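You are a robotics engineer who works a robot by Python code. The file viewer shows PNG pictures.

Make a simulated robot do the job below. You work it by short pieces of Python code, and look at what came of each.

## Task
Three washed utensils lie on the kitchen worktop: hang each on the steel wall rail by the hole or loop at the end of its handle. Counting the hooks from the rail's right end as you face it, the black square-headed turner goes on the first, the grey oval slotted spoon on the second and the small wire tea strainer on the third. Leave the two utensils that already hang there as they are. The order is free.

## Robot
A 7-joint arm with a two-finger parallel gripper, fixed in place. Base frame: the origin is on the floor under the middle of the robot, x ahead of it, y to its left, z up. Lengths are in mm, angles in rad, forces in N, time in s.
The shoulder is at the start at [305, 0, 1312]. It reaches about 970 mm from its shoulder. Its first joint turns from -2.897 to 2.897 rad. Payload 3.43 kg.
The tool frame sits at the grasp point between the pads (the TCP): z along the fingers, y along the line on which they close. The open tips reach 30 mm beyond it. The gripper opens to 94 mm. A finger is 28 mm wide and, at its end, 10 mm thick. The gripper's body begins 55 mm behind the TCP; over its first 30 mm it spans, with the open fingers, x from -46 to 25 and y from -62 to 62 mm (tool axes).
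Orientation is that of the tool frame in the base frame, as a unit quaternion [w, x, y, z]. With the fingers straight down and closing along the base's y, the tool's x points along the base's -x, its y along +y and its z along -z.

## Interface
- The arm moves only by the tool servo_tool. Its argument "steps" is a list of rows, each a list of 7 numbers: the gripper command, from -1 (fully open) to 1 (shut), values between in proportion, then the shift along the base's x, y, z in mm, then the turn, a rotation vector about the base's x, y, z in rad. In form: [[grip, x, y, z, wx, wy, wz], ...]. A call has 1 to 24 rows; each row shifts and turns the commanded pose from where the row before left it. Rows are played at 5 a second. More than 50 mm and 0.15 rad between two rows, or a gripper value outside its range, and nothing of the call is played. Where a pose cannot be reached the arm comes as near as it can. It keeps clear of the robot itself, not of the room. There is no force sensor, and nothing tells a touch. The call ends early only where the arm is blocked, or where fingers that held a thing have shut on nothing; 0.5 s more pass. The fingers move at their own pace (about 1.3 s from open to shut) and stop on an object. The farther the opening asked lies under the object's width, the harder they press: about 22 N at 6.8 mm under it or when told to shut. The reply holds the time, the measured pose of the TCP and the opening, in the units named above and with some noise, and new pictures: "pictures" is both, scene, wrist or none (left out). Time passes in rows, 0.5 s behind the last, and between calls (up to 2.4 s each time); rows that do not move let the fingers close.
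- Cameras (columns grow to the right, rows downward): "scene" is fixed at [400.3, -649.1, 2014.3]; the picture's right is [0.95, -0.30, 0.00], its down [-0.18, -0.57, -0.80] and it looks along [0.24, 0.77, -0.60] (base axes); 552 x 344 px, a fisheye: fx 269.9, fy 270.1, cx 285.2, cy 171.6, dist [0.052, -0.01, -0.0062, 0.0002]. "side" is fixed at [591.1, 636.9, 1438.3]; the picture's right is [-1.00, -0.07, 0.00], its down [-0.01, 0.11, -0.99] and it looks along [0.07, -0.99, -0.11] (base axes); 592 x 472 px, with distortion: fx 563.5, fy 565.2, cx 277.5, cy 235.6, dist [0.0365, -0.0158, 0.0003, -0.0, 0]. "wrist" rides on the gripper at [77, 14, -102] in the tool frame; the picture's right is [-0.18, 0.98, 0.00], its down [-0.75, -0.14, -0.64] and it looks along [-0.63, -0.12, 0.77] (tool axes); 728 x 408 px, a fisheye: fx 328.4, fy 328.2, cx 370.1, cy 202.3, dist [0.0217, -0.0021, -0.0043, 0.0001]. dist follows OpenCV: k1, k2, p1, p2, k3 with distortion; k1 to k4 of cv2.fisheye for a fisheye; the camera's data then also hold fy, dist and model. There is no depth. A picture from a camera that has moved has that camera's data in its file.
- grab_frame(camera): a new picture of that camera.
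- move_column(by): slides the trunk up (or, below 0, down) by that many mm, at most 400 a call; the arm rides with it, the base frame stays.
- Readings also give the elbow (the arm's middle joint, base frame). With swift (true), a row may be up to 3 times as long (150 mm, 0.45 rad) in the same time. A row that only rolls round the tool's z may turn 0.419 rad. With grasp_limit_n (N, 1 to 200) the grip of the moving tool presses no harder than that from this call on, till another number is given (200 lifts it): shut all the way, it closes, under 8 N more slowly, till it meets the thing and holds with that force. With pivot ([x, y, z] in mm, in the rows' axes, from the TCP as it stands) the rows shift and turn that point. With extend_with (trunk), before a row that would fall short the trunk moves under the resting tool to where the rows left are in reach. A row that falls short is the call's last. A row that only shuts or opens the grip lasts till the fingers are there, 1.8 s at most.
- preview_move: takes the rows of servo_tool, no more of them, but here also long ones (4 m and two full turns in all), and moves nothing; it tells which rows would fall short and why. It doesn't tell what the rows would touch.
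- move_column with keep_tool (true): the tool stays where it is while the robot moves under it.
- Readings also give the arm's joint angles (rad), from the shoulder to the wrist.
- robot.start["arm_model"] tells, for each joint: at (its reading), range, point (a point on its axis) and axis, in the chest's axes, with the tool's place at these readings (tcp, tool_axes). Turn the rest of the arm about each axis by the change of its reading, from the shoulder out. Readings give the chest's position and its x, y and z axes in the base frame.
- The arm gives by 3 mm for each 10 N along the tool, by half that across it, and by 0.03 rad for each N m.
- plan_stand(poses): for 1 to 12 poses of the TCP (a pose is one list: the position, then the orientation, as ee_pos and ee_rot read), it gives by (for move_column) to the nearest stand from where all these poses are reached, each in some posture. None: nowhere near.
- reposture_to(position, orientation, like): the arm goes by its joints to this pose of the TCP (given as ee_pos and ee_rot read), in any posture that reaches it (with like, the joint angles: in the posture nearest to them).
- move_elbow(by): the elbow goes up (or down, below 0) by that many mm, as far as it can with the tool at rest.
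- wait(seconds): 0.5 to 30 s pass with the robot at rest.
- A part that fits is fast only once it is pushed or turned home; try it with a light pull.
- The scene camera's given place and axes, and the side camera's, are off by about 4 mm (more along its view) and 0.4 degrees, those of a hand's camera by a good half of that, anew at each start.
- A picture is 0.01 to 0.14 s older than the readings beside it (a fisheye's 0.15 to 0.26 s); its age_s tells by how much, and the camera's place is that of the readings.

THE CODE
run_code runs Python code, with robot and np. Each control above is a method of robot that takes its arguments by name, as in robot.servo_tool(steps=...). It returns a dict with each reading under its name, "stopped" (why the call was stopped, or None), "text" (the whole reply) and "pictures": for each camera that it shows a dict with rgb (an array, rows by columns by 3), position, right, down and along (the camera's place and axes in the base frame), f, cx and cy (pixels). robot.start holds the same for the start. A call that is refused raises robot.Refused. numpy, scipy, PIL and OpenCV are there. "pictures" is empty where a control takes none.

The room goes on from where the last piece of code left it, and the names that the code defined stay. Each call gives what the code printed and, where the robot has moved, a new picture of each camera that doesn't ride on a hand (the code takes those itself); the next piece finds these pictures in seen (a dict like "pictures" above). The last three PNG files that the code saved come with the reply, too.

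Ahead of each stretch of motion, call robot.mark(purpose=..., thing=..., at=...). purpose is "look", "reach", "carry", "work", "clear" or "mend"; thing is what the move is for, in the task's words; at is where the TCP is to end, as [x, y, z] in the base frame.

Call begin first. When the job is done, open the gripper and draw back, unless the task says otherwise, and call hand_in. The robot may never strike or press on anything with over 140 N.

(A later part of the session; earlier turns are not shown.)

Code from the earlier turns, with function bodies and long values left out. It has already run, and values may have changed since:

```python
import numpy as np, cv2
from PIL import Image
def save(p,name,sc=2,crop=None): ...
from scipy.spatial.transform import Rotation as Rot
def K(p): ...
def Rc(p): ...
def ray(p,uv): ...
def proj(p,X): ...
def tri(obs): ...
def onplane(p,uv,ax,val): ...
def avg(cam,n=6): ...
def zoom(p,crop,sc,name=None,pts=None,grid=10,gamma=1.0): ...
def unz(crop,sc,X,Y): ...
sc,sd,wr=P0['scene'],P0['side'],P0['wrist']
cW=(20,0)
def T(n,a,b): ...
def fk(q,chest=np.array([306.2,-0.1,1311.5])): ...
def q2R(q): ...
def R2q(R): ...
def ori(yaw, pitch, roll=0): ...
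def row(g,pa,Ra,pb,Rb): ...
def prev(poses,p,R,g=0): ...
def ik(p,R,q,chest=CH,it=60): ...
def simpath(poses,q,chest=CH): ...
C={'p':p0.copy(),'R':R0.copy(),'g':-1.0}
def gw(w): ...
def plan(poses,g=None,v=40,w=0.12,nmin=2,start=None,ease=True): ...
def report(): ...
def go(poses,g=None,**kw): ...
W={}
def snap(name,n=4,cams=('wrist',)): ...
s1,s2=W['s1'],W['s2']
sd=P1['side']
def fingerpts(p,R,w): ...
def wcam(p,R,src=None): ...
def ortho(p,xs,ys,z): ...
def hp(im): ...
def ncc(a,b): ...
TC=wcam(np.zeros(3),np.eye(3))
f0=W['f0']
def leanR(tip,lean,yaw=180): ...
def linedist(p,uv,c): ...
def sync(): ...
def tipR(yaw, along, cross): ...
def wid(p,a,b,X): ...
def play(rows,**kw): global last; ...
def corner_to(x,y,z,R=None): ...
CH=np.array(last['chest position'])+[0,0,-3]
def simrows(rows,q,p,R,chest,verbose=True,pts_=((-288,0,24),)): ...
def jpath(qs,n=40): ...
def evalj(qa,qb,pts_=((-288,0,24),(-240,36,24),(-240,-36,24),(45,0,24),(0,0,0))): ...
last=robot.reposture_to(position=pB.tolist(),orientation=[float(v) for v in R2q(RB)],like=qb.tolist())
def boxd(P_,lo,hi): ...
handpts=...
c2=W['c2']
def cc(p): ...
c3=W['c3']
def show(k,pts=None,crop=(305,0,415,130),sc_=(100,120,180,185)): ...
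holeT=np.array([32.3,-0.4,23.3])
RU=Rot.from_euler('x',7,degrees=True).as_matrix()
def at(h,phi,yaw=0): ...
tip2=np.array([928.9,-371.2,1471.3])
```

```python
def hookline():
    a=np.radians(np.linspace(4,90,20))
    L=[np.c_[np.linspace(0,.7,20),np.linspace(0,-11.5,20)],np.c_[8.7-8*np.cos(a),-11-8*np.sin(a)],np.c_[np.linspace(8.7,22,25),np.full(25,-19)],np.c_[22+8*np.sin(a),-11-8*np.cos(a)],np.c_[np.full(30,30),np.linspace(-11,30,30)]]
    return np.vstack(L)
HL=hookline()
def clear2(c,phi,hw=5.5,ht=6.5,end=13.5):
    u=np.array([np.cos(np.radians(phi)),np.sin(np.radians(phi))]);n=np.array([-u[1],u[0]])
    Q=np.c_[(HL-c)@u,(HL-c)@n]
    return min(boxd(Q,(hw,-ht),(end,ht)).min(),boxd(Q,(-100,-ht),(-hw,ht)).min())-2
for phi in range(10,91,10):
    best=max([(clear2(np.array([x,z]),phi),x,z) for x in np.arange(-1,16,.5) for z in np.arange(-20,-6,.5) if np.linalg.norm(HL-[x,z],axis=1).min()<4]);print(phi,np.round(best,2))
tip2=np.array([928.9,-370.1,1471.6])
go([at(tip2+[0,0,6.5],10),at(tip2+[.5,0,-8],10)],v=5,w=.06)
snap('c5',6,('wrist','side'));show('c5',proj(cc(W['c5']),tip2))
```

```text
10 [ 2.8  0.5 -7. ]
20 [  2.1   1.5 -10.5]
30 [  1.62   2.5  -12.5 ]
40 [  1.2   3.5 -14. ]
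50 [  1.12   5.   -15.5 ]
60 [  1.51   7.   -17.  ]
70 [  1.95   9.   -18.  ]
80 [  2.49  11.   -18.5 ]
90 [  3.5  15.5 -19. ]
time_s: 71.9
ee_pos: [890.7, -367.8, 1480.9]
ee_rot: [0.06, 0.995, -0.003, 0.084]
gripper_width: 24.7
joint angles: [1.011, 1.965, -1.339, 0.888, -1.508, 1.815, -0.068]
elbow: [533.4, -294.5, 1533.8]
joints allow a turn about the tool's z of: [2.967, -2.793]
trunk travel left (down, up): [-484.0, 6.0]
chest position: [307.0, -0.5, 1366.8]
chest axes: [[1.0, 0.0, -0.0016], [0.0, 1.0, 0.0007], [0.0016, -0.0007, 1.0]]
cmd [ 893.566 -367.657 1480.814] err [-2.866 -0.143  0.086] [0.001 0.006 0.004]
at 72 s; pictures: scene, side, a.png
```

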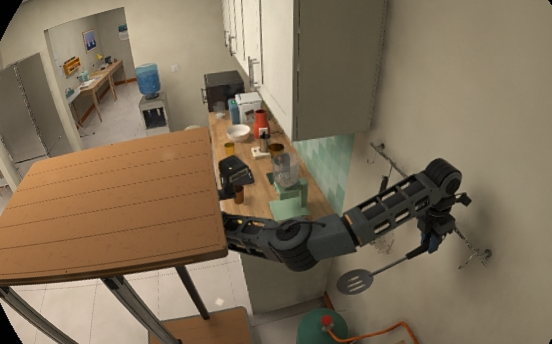

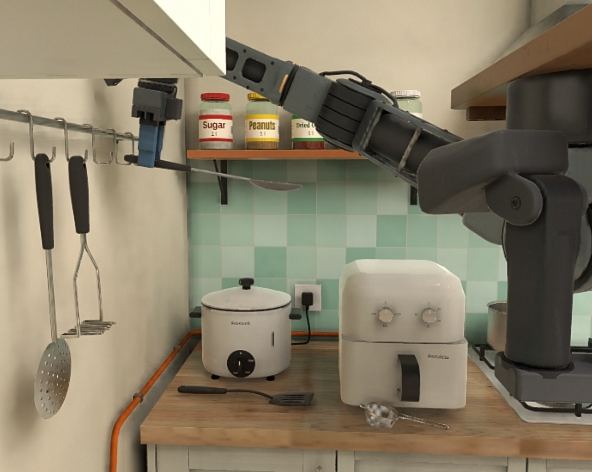

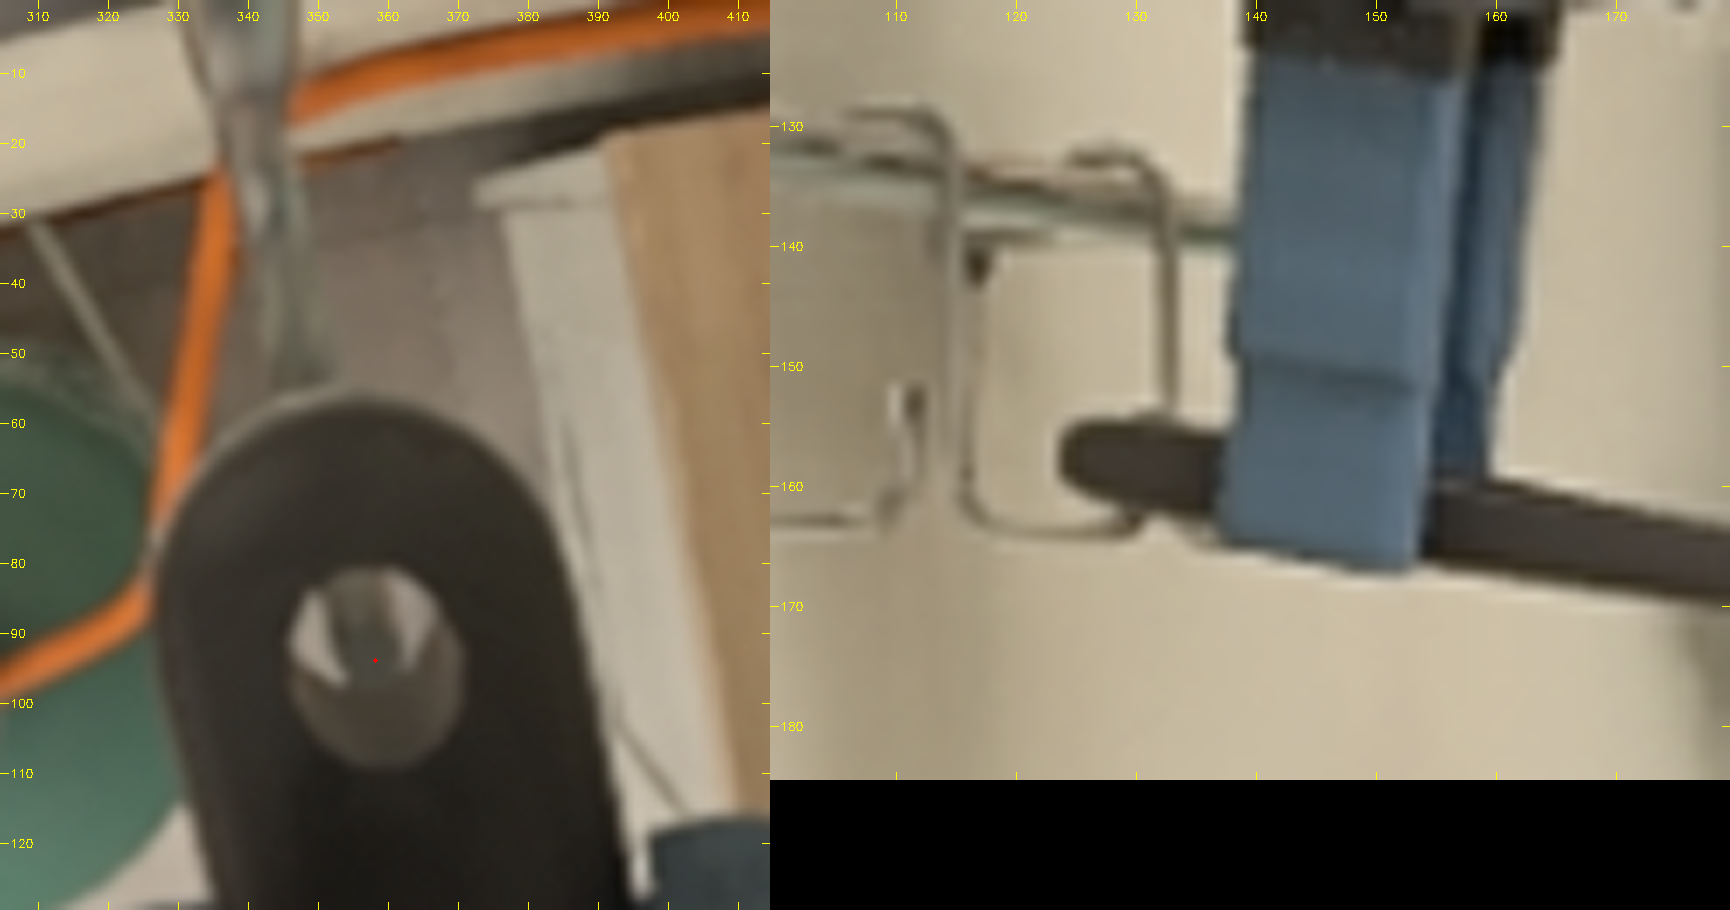

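```python
BP=np.array([(10,.5,-8),(20,1.5,-10.5),(30,2.5,-12.5),(40,3.6,-14.1),(50,5,-15.5),(60,7,-17),(70,9.3,-18),(80,12,-18.7),(90,15,-19.5)])
def bend(tip,phis): return [at(tip+[np.interp(f,BP[:,0],BP[:,1]),0,np.interp(f,BP[:,0],BP[:,2])],f) for f in phis]
def show2(k,tip,sidepx,crop=(305,0,415,150),sc_=(100,125,180,205),end=13.7,ht=6.8):
    p=W[k];H3=tip+np.c_[HL[:,0],np.zeros(len(HL)),HL[:,1]][::6]
    a=zoom(p,crop,7,gamma=.8,pts=proj(cc(p),H3))
    U=np.array([(0,0,0),(end,0,0),(0,0,ht),(0,0,-ht),(-10,0,ht),(-10,0,-ht),(-70,0,0)]);X=p['cp']+(holeT+U@RU.T)@p['cR'].T
    b=zoom(W[k+'_side'],sc_,12,gamma=.8,pts=proj(sd,X)-proj(sd,tip)+sidepx)
    h=max(a.shape[0],b.shape[0]);pad=lambda m:np.pad(m,((0,h-m.shape[0]),(0,0),(0,0)))
    Image.fromarray(np.hstack([pad(a),pad(b)])).save('a.png')
print(prev(bend(tip2,range(15,91,5)),C['p'],C['R'],g=1)['text'])
go(bend(tip2,[15,20,25,30]),v=20,w=.07)
snap('c6',6,('wrist','side'));show2('c6',tip2,(131.2,153.6))
```

```text
every row is in reach
time_s: 73.4
ee_pos: [889.1, -366.7, 1463.8]
ee_rot: [0.057, 0.965, -0.015, 0.256]
gripper_width: 24.7
joint angles: [1.253, 1.852, -1.211, 1.311, -1.567, 1.48, 0.15]
elbow: [456.9, -352.5, 1493.8]
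joints allow a turn about the tool's z of: [2.793, -3.142]
trunk travel left (down, up): [-484.0, 6.0]
chest position: [306.8, -0.7, 1366.8]
chest axes: [[1.0, 0.0001, -0.0014], [-0.0001, 1.0, 0.0008], [0.0014, -0.0008, 1.0]]
cmd [ 891.84  -367.657 1463.02 ] err [-2.74   0.957  0.78 ] [0.004 0.005 0.002]
at 73 s; pictures: scene, side, a.png
```

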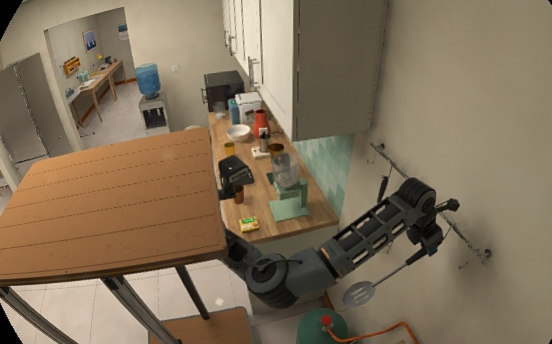

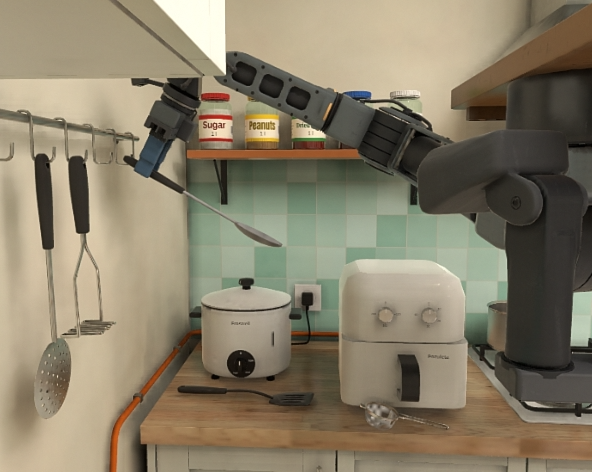

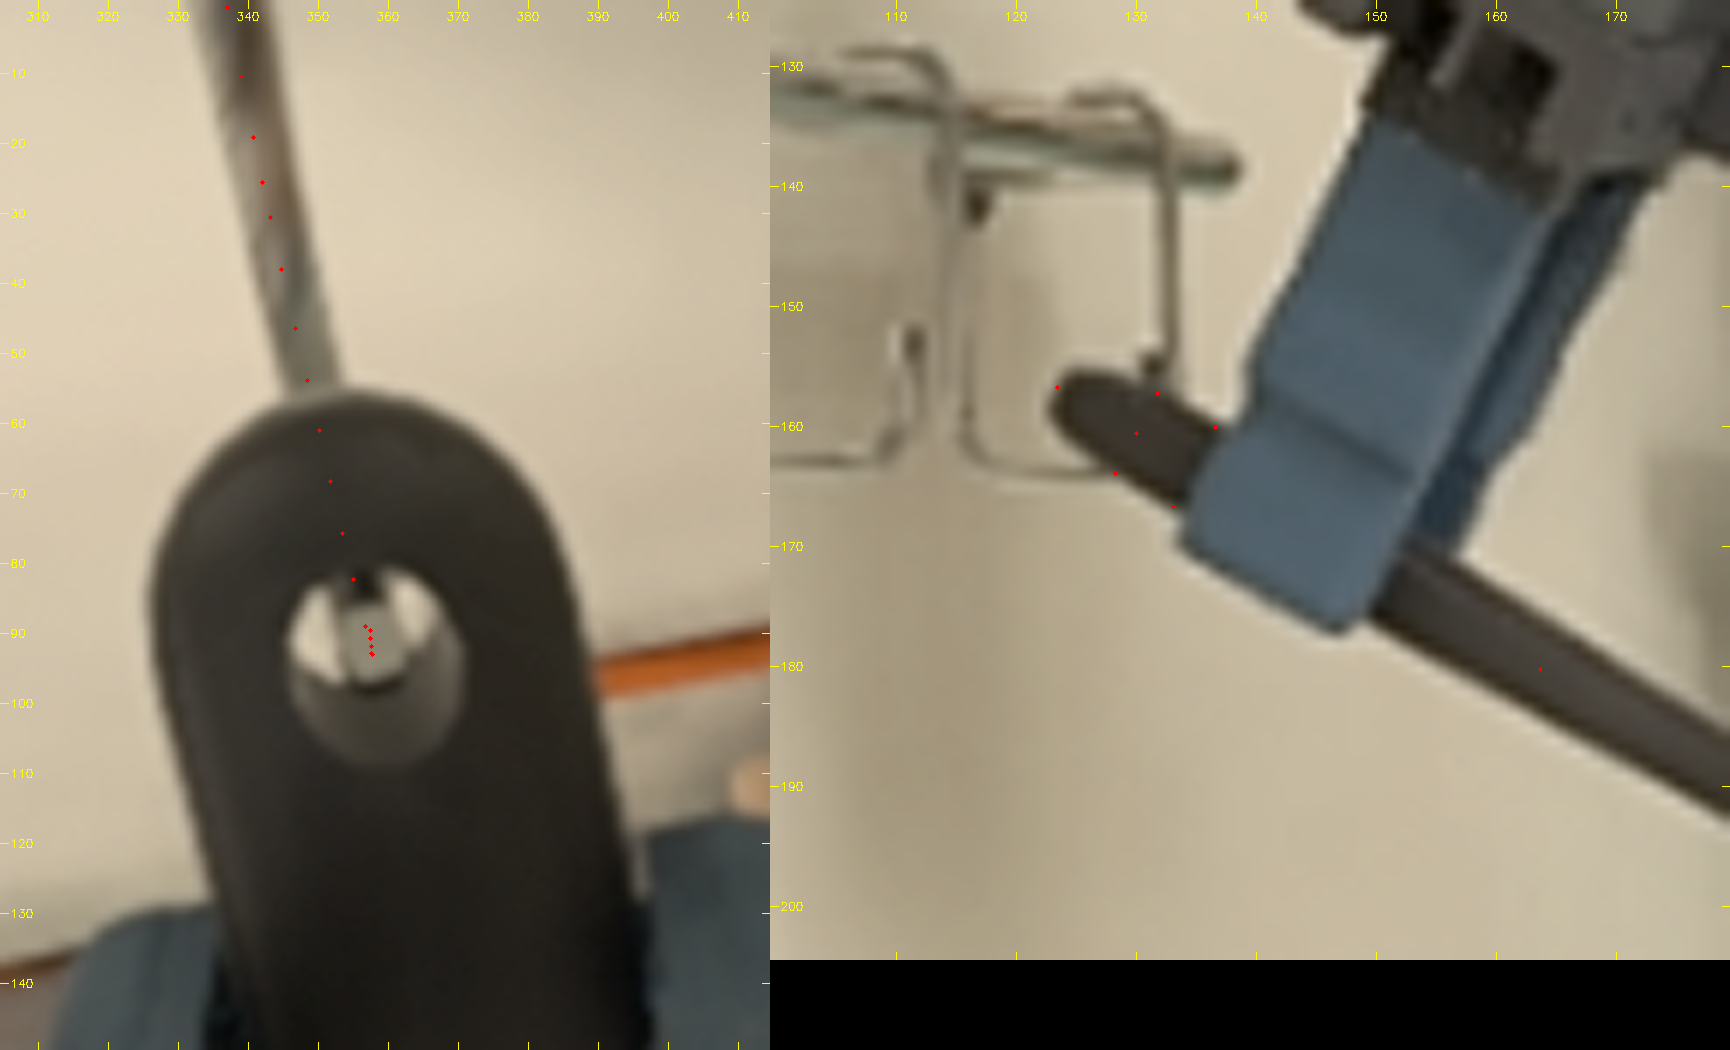

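```python
go(bend(tip2,[35,40,45,50,55,60]),v=20,w=.08)
snap('c7',6,('wrist','side'));show2('c7',tip2,(131.2,153.6))
```

```text
time_s: 75.3
ee_pos: [897.1, -365.6, 1437.4]
ee_rot: [0.052, 0.865, -0.03, 0.499]
gripper_width: 24.7
joint angles: [1.438, 1.606, -1.157, 1.689, -1.906, 1.007, 0.382]
elbow: [395.2, -392.9, 1399.4]
joints allow a turn about the tool's z of: [3.316, -3.142]
trunk travel left (down, up): [-484.0, 6.0]
chest position: [306.7, -0.7, 1366.8]
chest axes: [[1.0, 0.0, -0.0014], [0.0, 1.0, 0.0008], [0.0014, -0.0008, 1.0]]
cmd [ 899.68  -367.657 1438.215] err [-2.58   2.057 -0.815] [0.001 0.001 0.002]
at 75 s; pictures: scene, side, a.png
```

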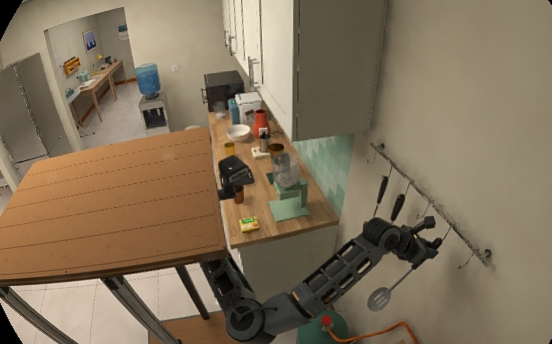

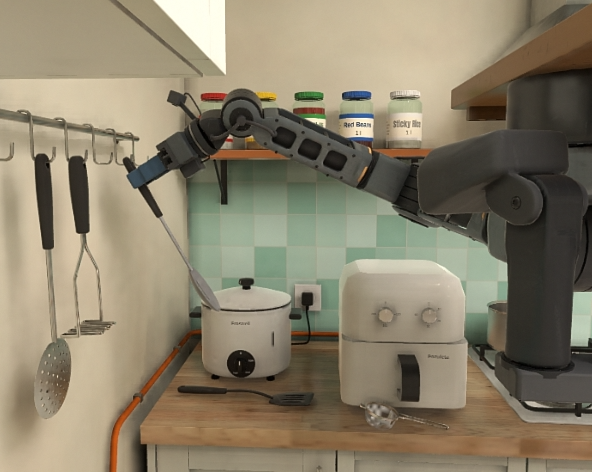

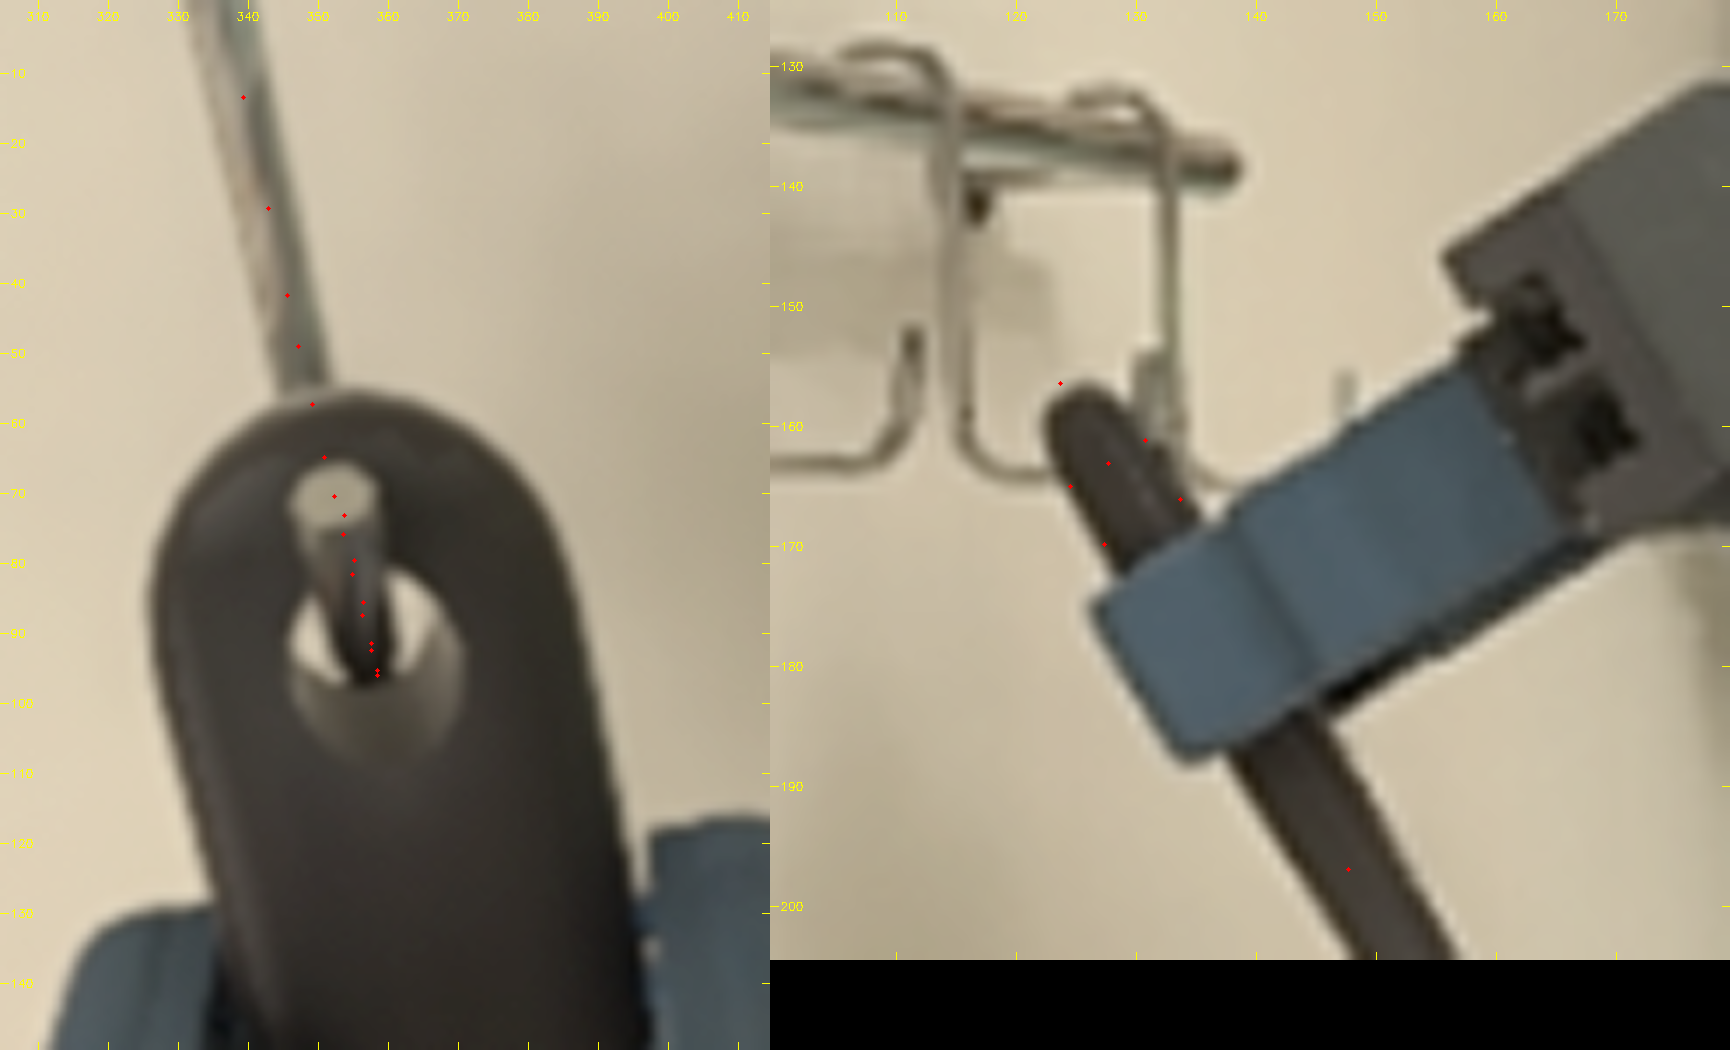

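```python
go(bend(tip2,[65,70,75,80,85])+[at(tip2+[15,0,-21.3],89)],v=20,w=.08)
snap('c8',6,('wrist','side'));show2('c8',tip2,(131.2,153.6))
```

```text
time_s: 77.1
ee_pos: [917.1, -368.8, 1418.0]
ee_rot: [0.043, 0.714, -0.041, 0.698]
gripper_width: 24.7
joint angles: [1.426, 1.251, -1.103, 1.799, -2.435, 0.627, 0.529]
elbow: [394.9, -379.4, 1258.6]
joints allow a turn about the tool's z of: [3.84, -4.363]
trunk travel left (down, up): [-484.0, 6.0]
chest position: [306.8, -0.7, 1366.8]
chest axes: [[1.0, -0.0001, -0.0015], [0.0001, 1.0, 0.0008], [0.0015, -0.0008, 1.0]]
cmd [ 920.165 -367.657 1418.409] err [-3.065 -1.143 -0.409] [-0.001  0.005  0.003]
at 77 s; pictures: scene, side, a.png
```

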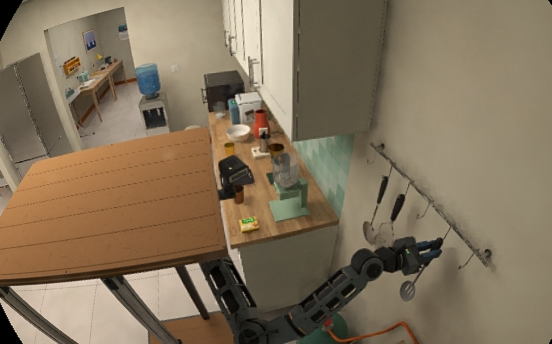

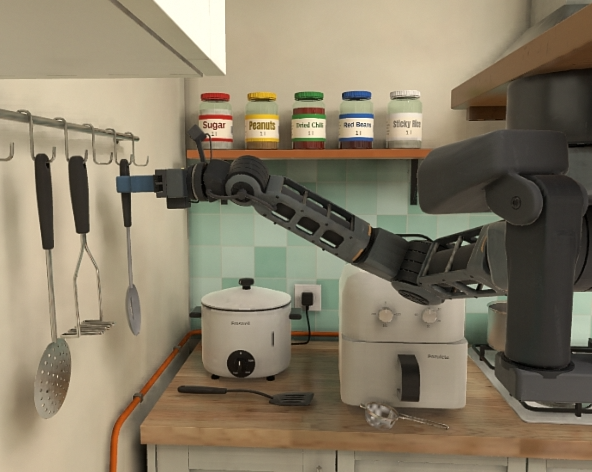

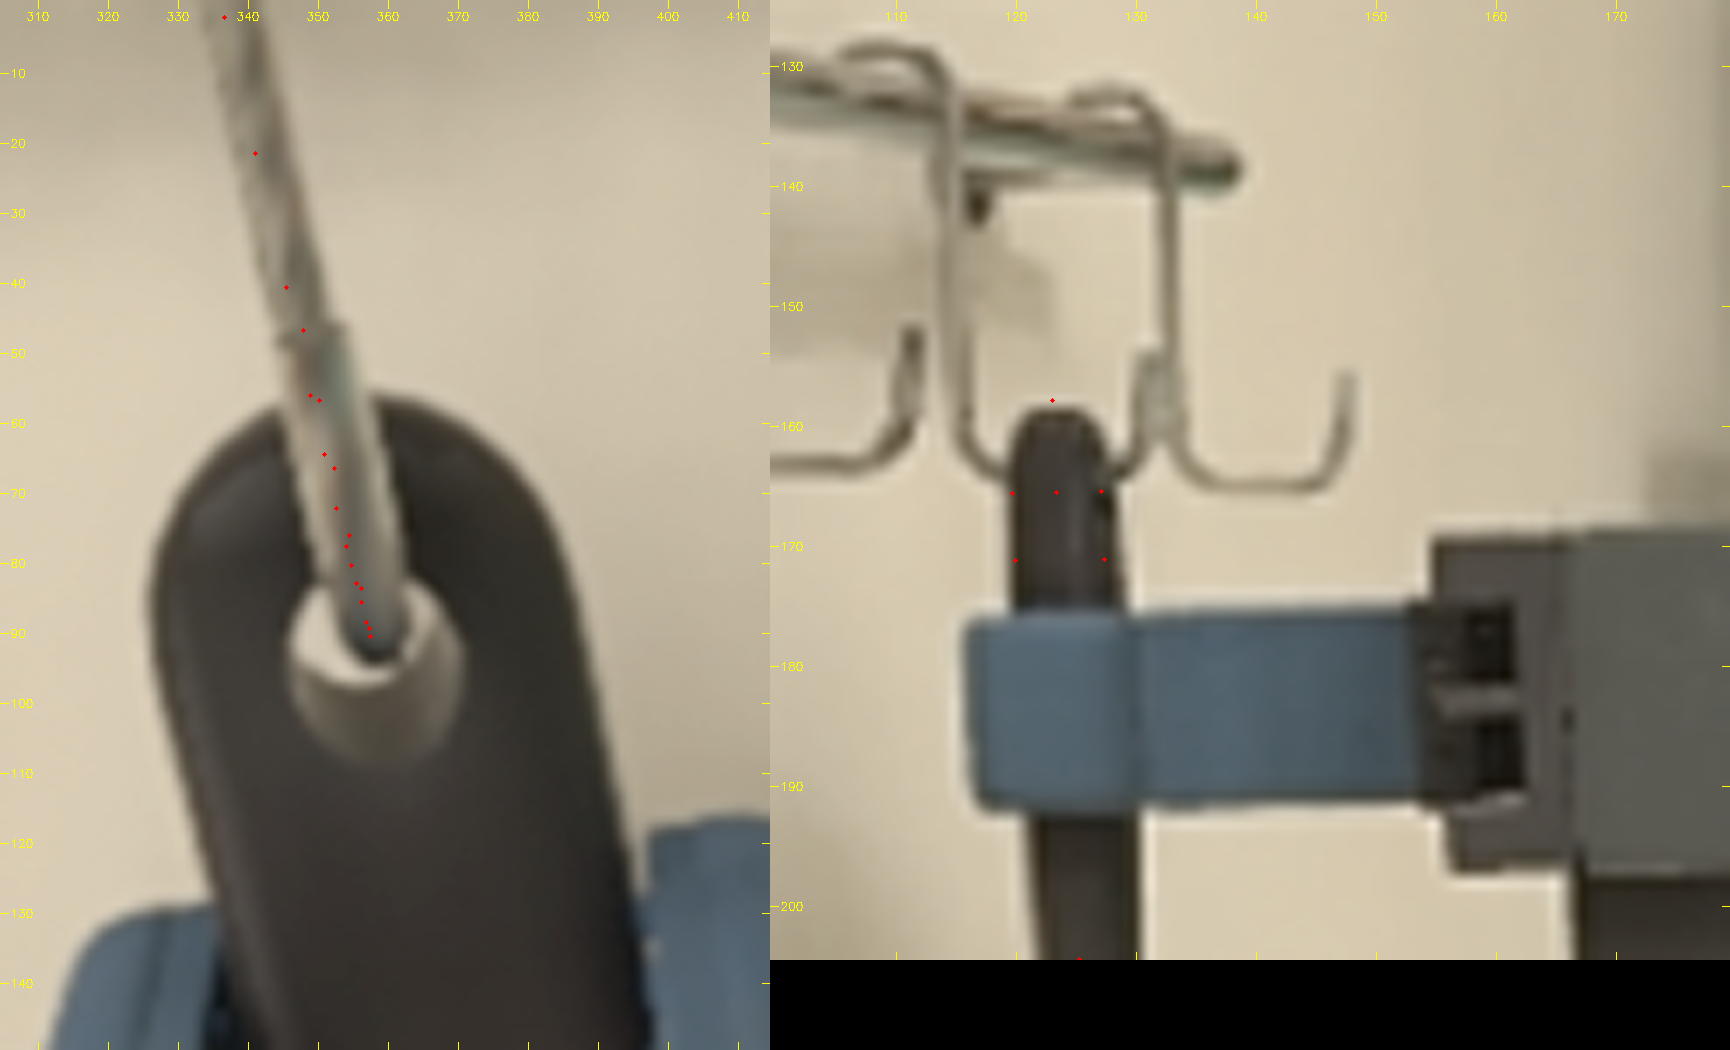

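```python
robot.mark(purpose='clear',thing='grey oval slotted spoon',at=[840,-365,1400])
g=gw(44)
st=dict(C);st['g']=g
play([[g,0,0,0,0,0,0]]+plan([(C['p']-35*C['R'][:,2],C['R']),((840,-365,1400),ori(0,80))],start=st,v=30))
snap('c9',4,('wrist','side'))
c1=W['c1'];sdo=np.array([1.0,-1.0])
print('hole',tri([(c2,(516.3,52.5)),(c3,(516,31)),(sd,np.array([182.5,385.6])-sdo),(wr,(99,144))]))
print('end',tri([(c2,(516,47.7)),(c3,(515.8,26.3)),(sd,np.array([177,388.7])-sdo),(wr,unz(cW,6,487,889))]))
print('hstart',tri([(c2,(515.2,103.5)),(c3,(513.7,81.5)),(sd,np.array([226.2,390.4])-sdo),(wr,unz(cW,6,372,617))]))
print('neck',tri([(c2,(511.5,151)),(c3,(507.5,128)),(sd,np.array([272,397.7])-sdo),(f0,(256.5,245))]))
print('knob',tri([(c2,(543,114.3)),(c3,(540.7,94)),(s1,(174,242.5))]))
zoom(W['c9_side'],(170,375,320,412),11,'a.png',gamma=.7)
Image.fromarray(np.vstack([(255*(ortho(p,np.arange(580,960,.3),np.arange(-560,-760,-.3),920)/255.)**.7).astype(np.uint8) for p in (c2,c3)])).save('b.png')
zoom(W['c9'],(0,0,728,408),2,'c.png',grid=40)
```

```text
time_s: 79.4
ee_pos: [837.2, -364.5, 1399.8]
ee_rot: [-0.002, 0.766, -0.001, 0.643]
gripper_width: 43.7
joint angles: [1.662, 1.354, -1.206, 1.943, -2.033, 0.625, 0.358]
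elbow: [302.2, -397.6, 1295.3]
joints allow a turn about the tool's z of: [3.142, -4.538]
trunk travel left (down, up): [-484.0, 6.0]
chest position: [306.5, -0.8, 1366.5]
chest axes: [[1.0, -0.0001, -0.0013], [0.0001, 1.0, 0.0008], [0.0013, -0.0008, 1.0]]
cmd [ 840. -365. 1400.] err [-2.8  0.5 -0.2] [ 0.004 -0.     0.001]
hole (array([ 913.494, -663.667,  919.16 ]), [[-1.0, -0.0], [0.3, 0.9], [-0.3, 2.0], [-1.7, 1.9]])
end (array([ 924.973, -667.134,  912.972]), [[-0.9, -0.4], [0.4, 0.2], [0.9, 0.7], [-0.4, 1.1]])
hstart (array([ 803.235, -650.291,  916.183]), [[-1.0, -0.7], [-0.0, 0.7], [0.3, 1.6], [-1.7, 1.5]])
neck (array([ 693.443, -634.879,  909.258]), [[-1.6, -0.2], [0.6, 0.8], [-0.2, 0.9], [-3.4, 2.2]])
knob (array([ 779.296, -701.046,  948.725]), [[-1.5, -0.8], [0.1, -0.0], [-2.7, -0.4]])
at 79 s; pictures: scene, side, a.png, b.png, c.png
```

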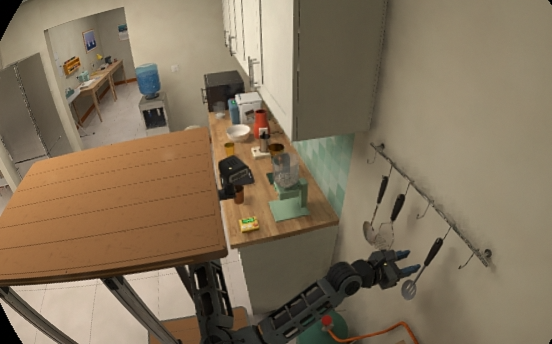

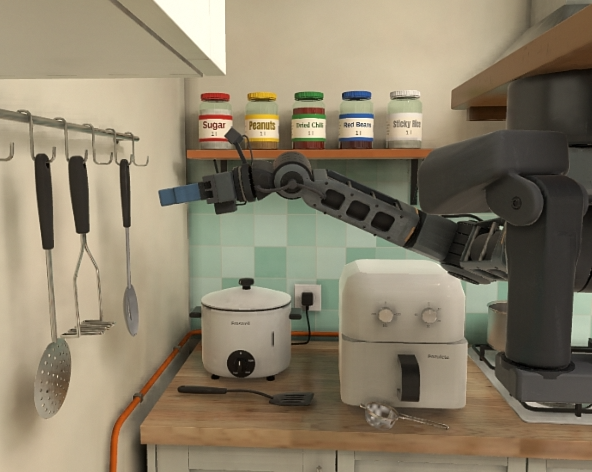

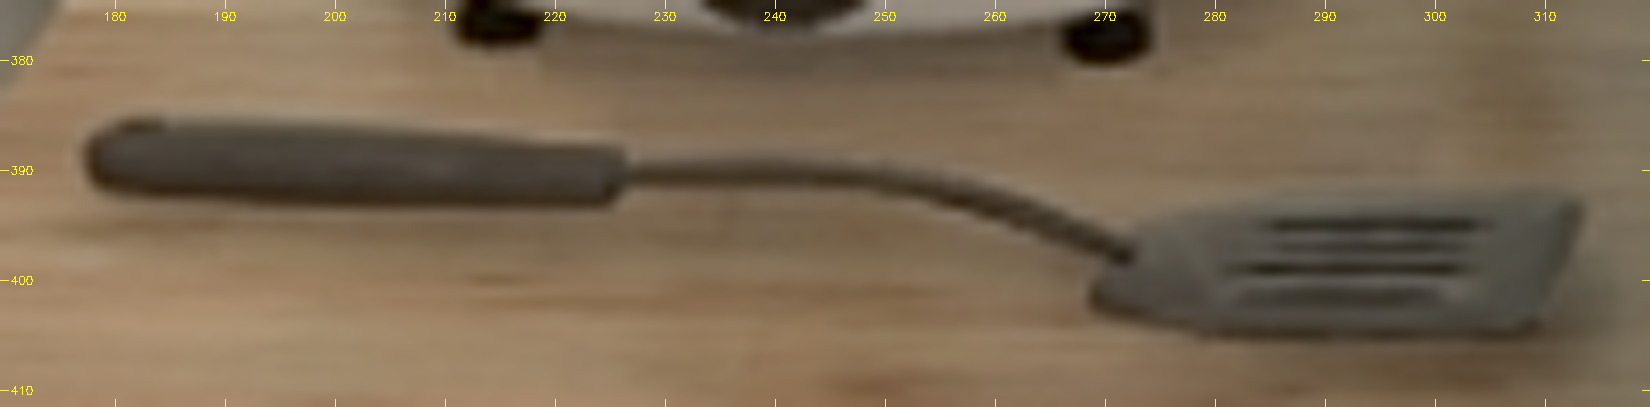

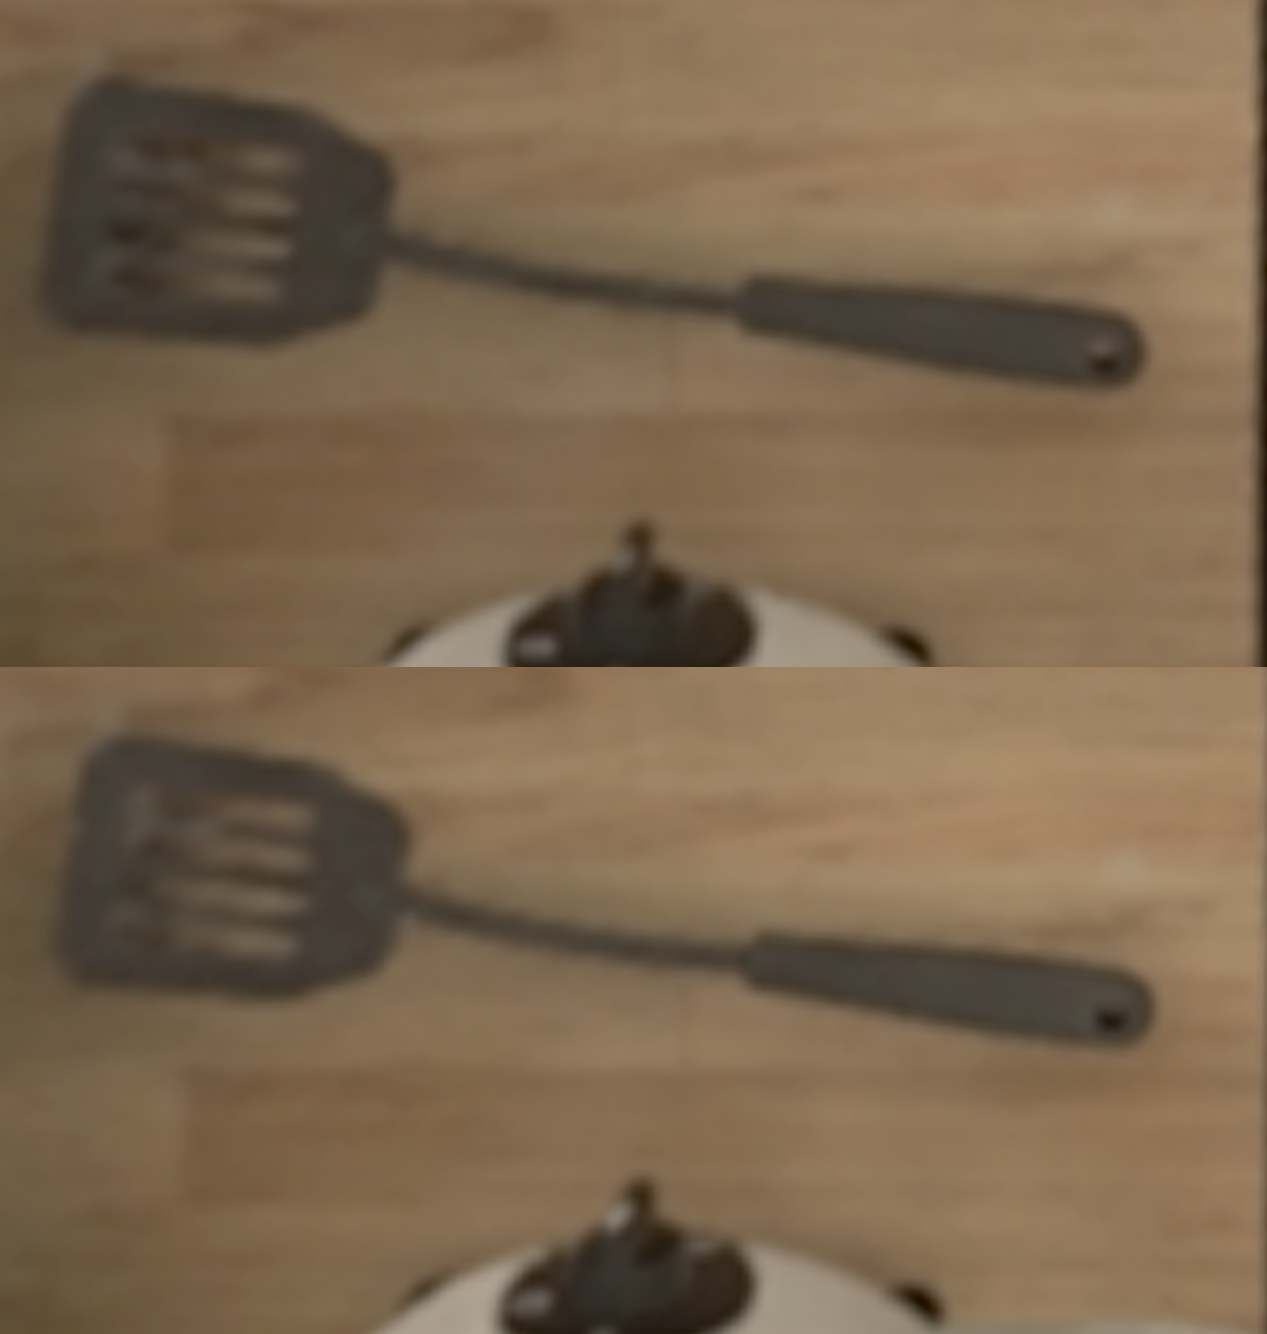

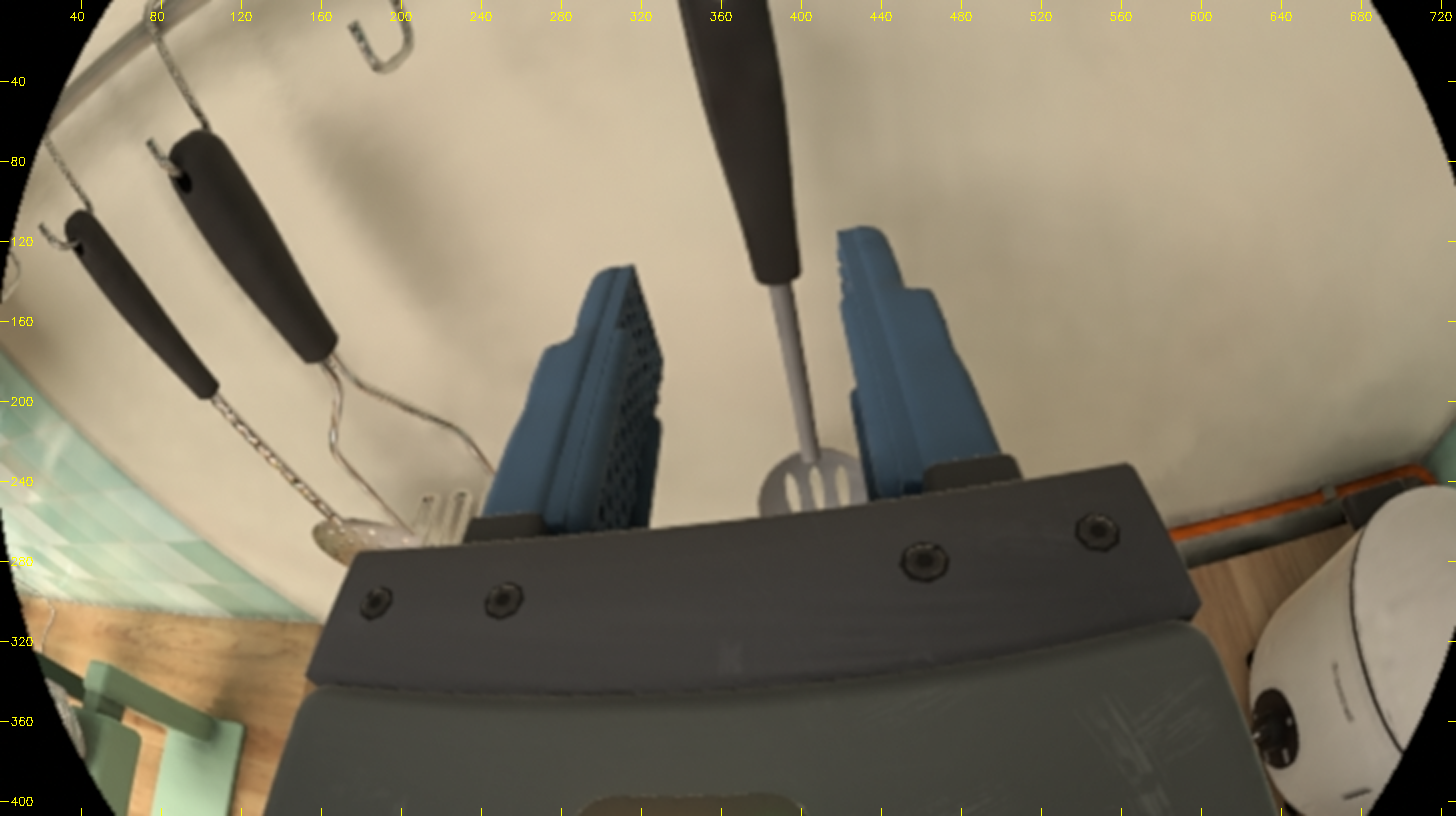

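```python
print('body',onplane(TC,[(178,276),(565,231)],2,-55))
qc=np.array(last['joint angles'])
rearT=np.array([-14,0,30.])
def rear(x,y,z,yaw,pitch): R=ori(yaw,pitch);return (np.array([x,y,z])-R@rearT,R)
def armclear(q):
    p,R,J=fk(q,CH);S_=np.vstack([np.linspace(J[1][0],J[3][0],20),np.linspace(J[3][0],J[5][0],20)])
    Hp=p+handpts@R.T
    return dict(fry_arm=boxd(S_,(265,-900,900),(531,-548,1240)).min().round(),fry_hand=boxd(Hp,(265,-900,930),(531,-548,1240)).min().round(),cook=(np.linalg.norm(Hp[:,:2]-[776,-839],axis=1).min()-117).round())
path=[rear(830,-560,1120,-30,60),rear(840,-684,950,-45,53),rear(843,-691,912,-45,53),rear(846,-635,912,-45,47),rear(838,-585,912,-45,40),rear(818,-545,912,-45,35),((810,-520,990),ori(0,15)),((815,-505,941),ori(47,4)),((790,-470,1100),ori(30,10)),((800,-450,1450),ori(-15,28)),((892,-458,1492),ori(-20,21)),((890,-471,1460),ori(0,36)),((920,-471,1416),ori(0,95))]
q=qc
for ps in path:
    q=simpath([ps],q,CH);print('   ',armclear(q))
print(prev(path,C['p'],C['R'])['text'])
```

```text
body [[ 22.177 -49.78  -55.   ]
 [ 21.446  48.255 -55.   ]]
[ 813.562 -550.51  1147.124] [ 1.64  1.14 -1.38  1.57 -2.47  0.78  0.52] 0.0 elbow [ 315. -371. 1203.]
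    {'fry_arm': np.float64(117.0), 'fry_hand': np.float64(149.0), 'cook': np.float64(136.0)}
[ 829.016 -673.016  979.235] [ 1.29  1.11 -1.35  0.72 -2.41  0.48  0.46] 0.0 elbow [ 442. -340. 1194.]
    {'fry_arm': np.float64(107.0), 'fry_hand': np.float64(172.0), 'cook': np.float64(26.0)}
[ 832.016 -680.016  941.235] [ 1.14  1.11 -1.32  0.4  -2.12  0.32  0.17] 0.0 elbow [ 492. -316. 1195.]
    {'fry_arm': np.float64(127.0), 'fry_hand': np.float64(175.0), 'cook': np.float64(19.0)}
[ 837.237 -626.237  942.699] [ 1.29  1.07 -1.38  0.81 -2.47  0.6   0.56] 0.0 elbow [ 440. -332. 1178.]
    {'fry_arm': np.float64(132.0), 'fry_hand': np.float64(183.0), 'cook': np.float64(68.0)}
[ 831.948 -578.948  943.98 ] [ 1.35  1.05 -1.41  1.01 -2.48  0.82  0.62] 0.0 elbow [ 420. -336. 1172.]
    {'fry_arm': np.float64(145.0), 'fry_hand': np.float64(182.0), 'cook': np.float64(111.0)}
[ 813.942 -540.942  944.605] [ 1.42  1.04 -1.44  1.18 -2.48  0.97  0.67] 0.0 elbow [ 396. -340. 1165.]
    {'fry_arm': np.float64(152.0), 'fry_hand': np.float64(171.0), 'cook': np.float64(145.0)}
(810, -520, 990) [ 1.31  1.23 -1.44  0.95 -1.83  1.23 -0.39] 0.0 elbow [ 439. -359. 1235.]
    {'fry_arm': np.float64(127.0), 'fry_hand': np.float64(206.0), 'cook': np.float64(141.0)}
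(815, -505, 941) [ 1.08  1.24 -1.49  0.57 -1.75  1.32 -1.33] 0.0 elbow [ 519. -318. 1238.]
    {'fry_arm': np.float64(183.0), 'fry_hand': np.float64(207.0), 'cook': np.float64(140.0)}
(790, -470, 1100) [ 1.38  1.36 -1.42  1.21 -1.7   1.5  -0.72] 0.0 elbow [ 416. -381. 1288.]
    {'fry_arm': np.float64(137.0), 'fry_hand': np.float64(199.0), 'cook': np.float64(166.0)}
(800, -450, 1450) [ 1.42  1.75 -1.09  1.35 -1.61  1.6   0.22] 0.0 elbow [ 397. -384. 1455.]
    {'fry_arm': np.float64(270.0), 'fry_hand': np.float64(308.0), 'cook': np.float64(213.0)}
(892, -458, 1492) [ 1.    1.92 -1.21  0.64 -1.65  1.7   0.02] 0.0 elbow [ 535. -296. 1517.]
    {'fry_arm': np.float64(374.0), 'fry_hand': np.float64(405.0), 'cook': np.float64(219.0)}
(890, -471, 1460) [ 1.21  1.75 -1.07  0.96 -1.58  1.47 -0.22] 0.0 elbow [ 475. -356. 1455.]
    {'fry_arm': np.float64(288.0), 'fry_hand': np.float64(375.0), 'cook': np.float64(189.0)}
(920, -471, 1416) [ 1.34  1.15 -0.85  1.43 -1.68  0.54 -0.43] 0.0 elbow [ 421. -361. 1225.]
    {'fry_arm': np.float64(153.0), 'fry_hand': np.float64(308.0), 'cook': np.float64(191.0)}
every row is in reach
at 79 s; pictures: scene, side
```

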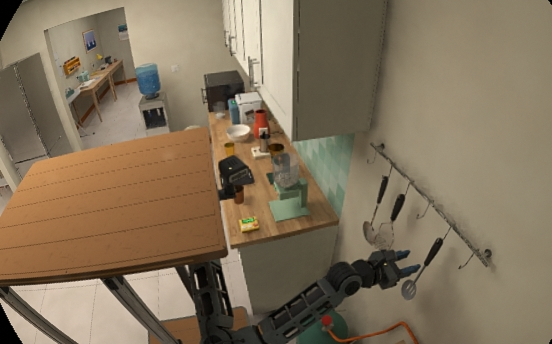

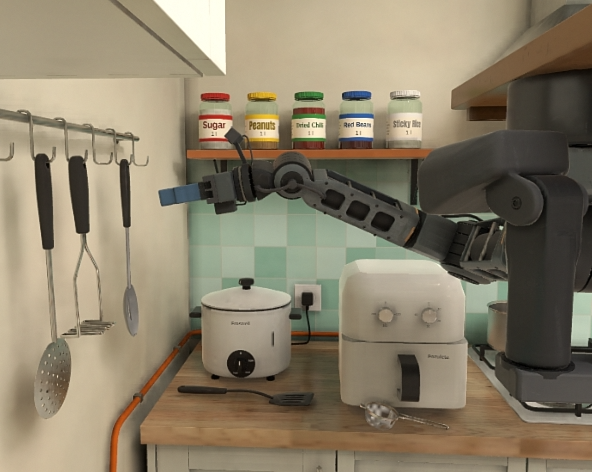

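```python
robot.mark(purpose='reach',thing='black square-headed turner',at=[833,-680,942])
go([rear(835,-560,1120,-30,60),rear(840,-678,955,-45,52)],g=gw(1),v=48,w=.14)
snap('t1',4,('wrist','side'));t1=W['t1']
zoom(t1,(0,0,728,408),2,'a.png',grid=40,gamma=.7,pts=proj(t1,[[843,-691,910],[912,-662,922],[803,-650,918]]))
zoom(W['t1_side'],(160,320,330,420),9,'b.png',gamma=.7)
```

```text
time_s: 82.3
ee_pos: [826.2, -666.7, 985.3]
ee_rot: [0.164, 0.833, -0.343, 0.403]
gripper_width: 0.0
joint angles: [1.33, 1.1, -1.339, 0.801, -2.428, 0.543, 0.466]
elbow: [429.6, -345.5, 1194.3]
joints allow a turn about the tool's z of: [3.142, -4.712]
trunk travel left (down, up): [-484.0, 6.0]
chest position: [306.7, -1.0, 1366.4]
chest axes: [[1.0, -0.0001, -0.0014], [0.0001, 1.0, 0.001], [0.0014, -0.001, 1.0]]
cmd [ 829.379 -667.379  984.502] err [-3.179  0.679  0.798] [0.008 0.003 0.006]
at 82 s; pictures: scene, side, a.png, b.png
```

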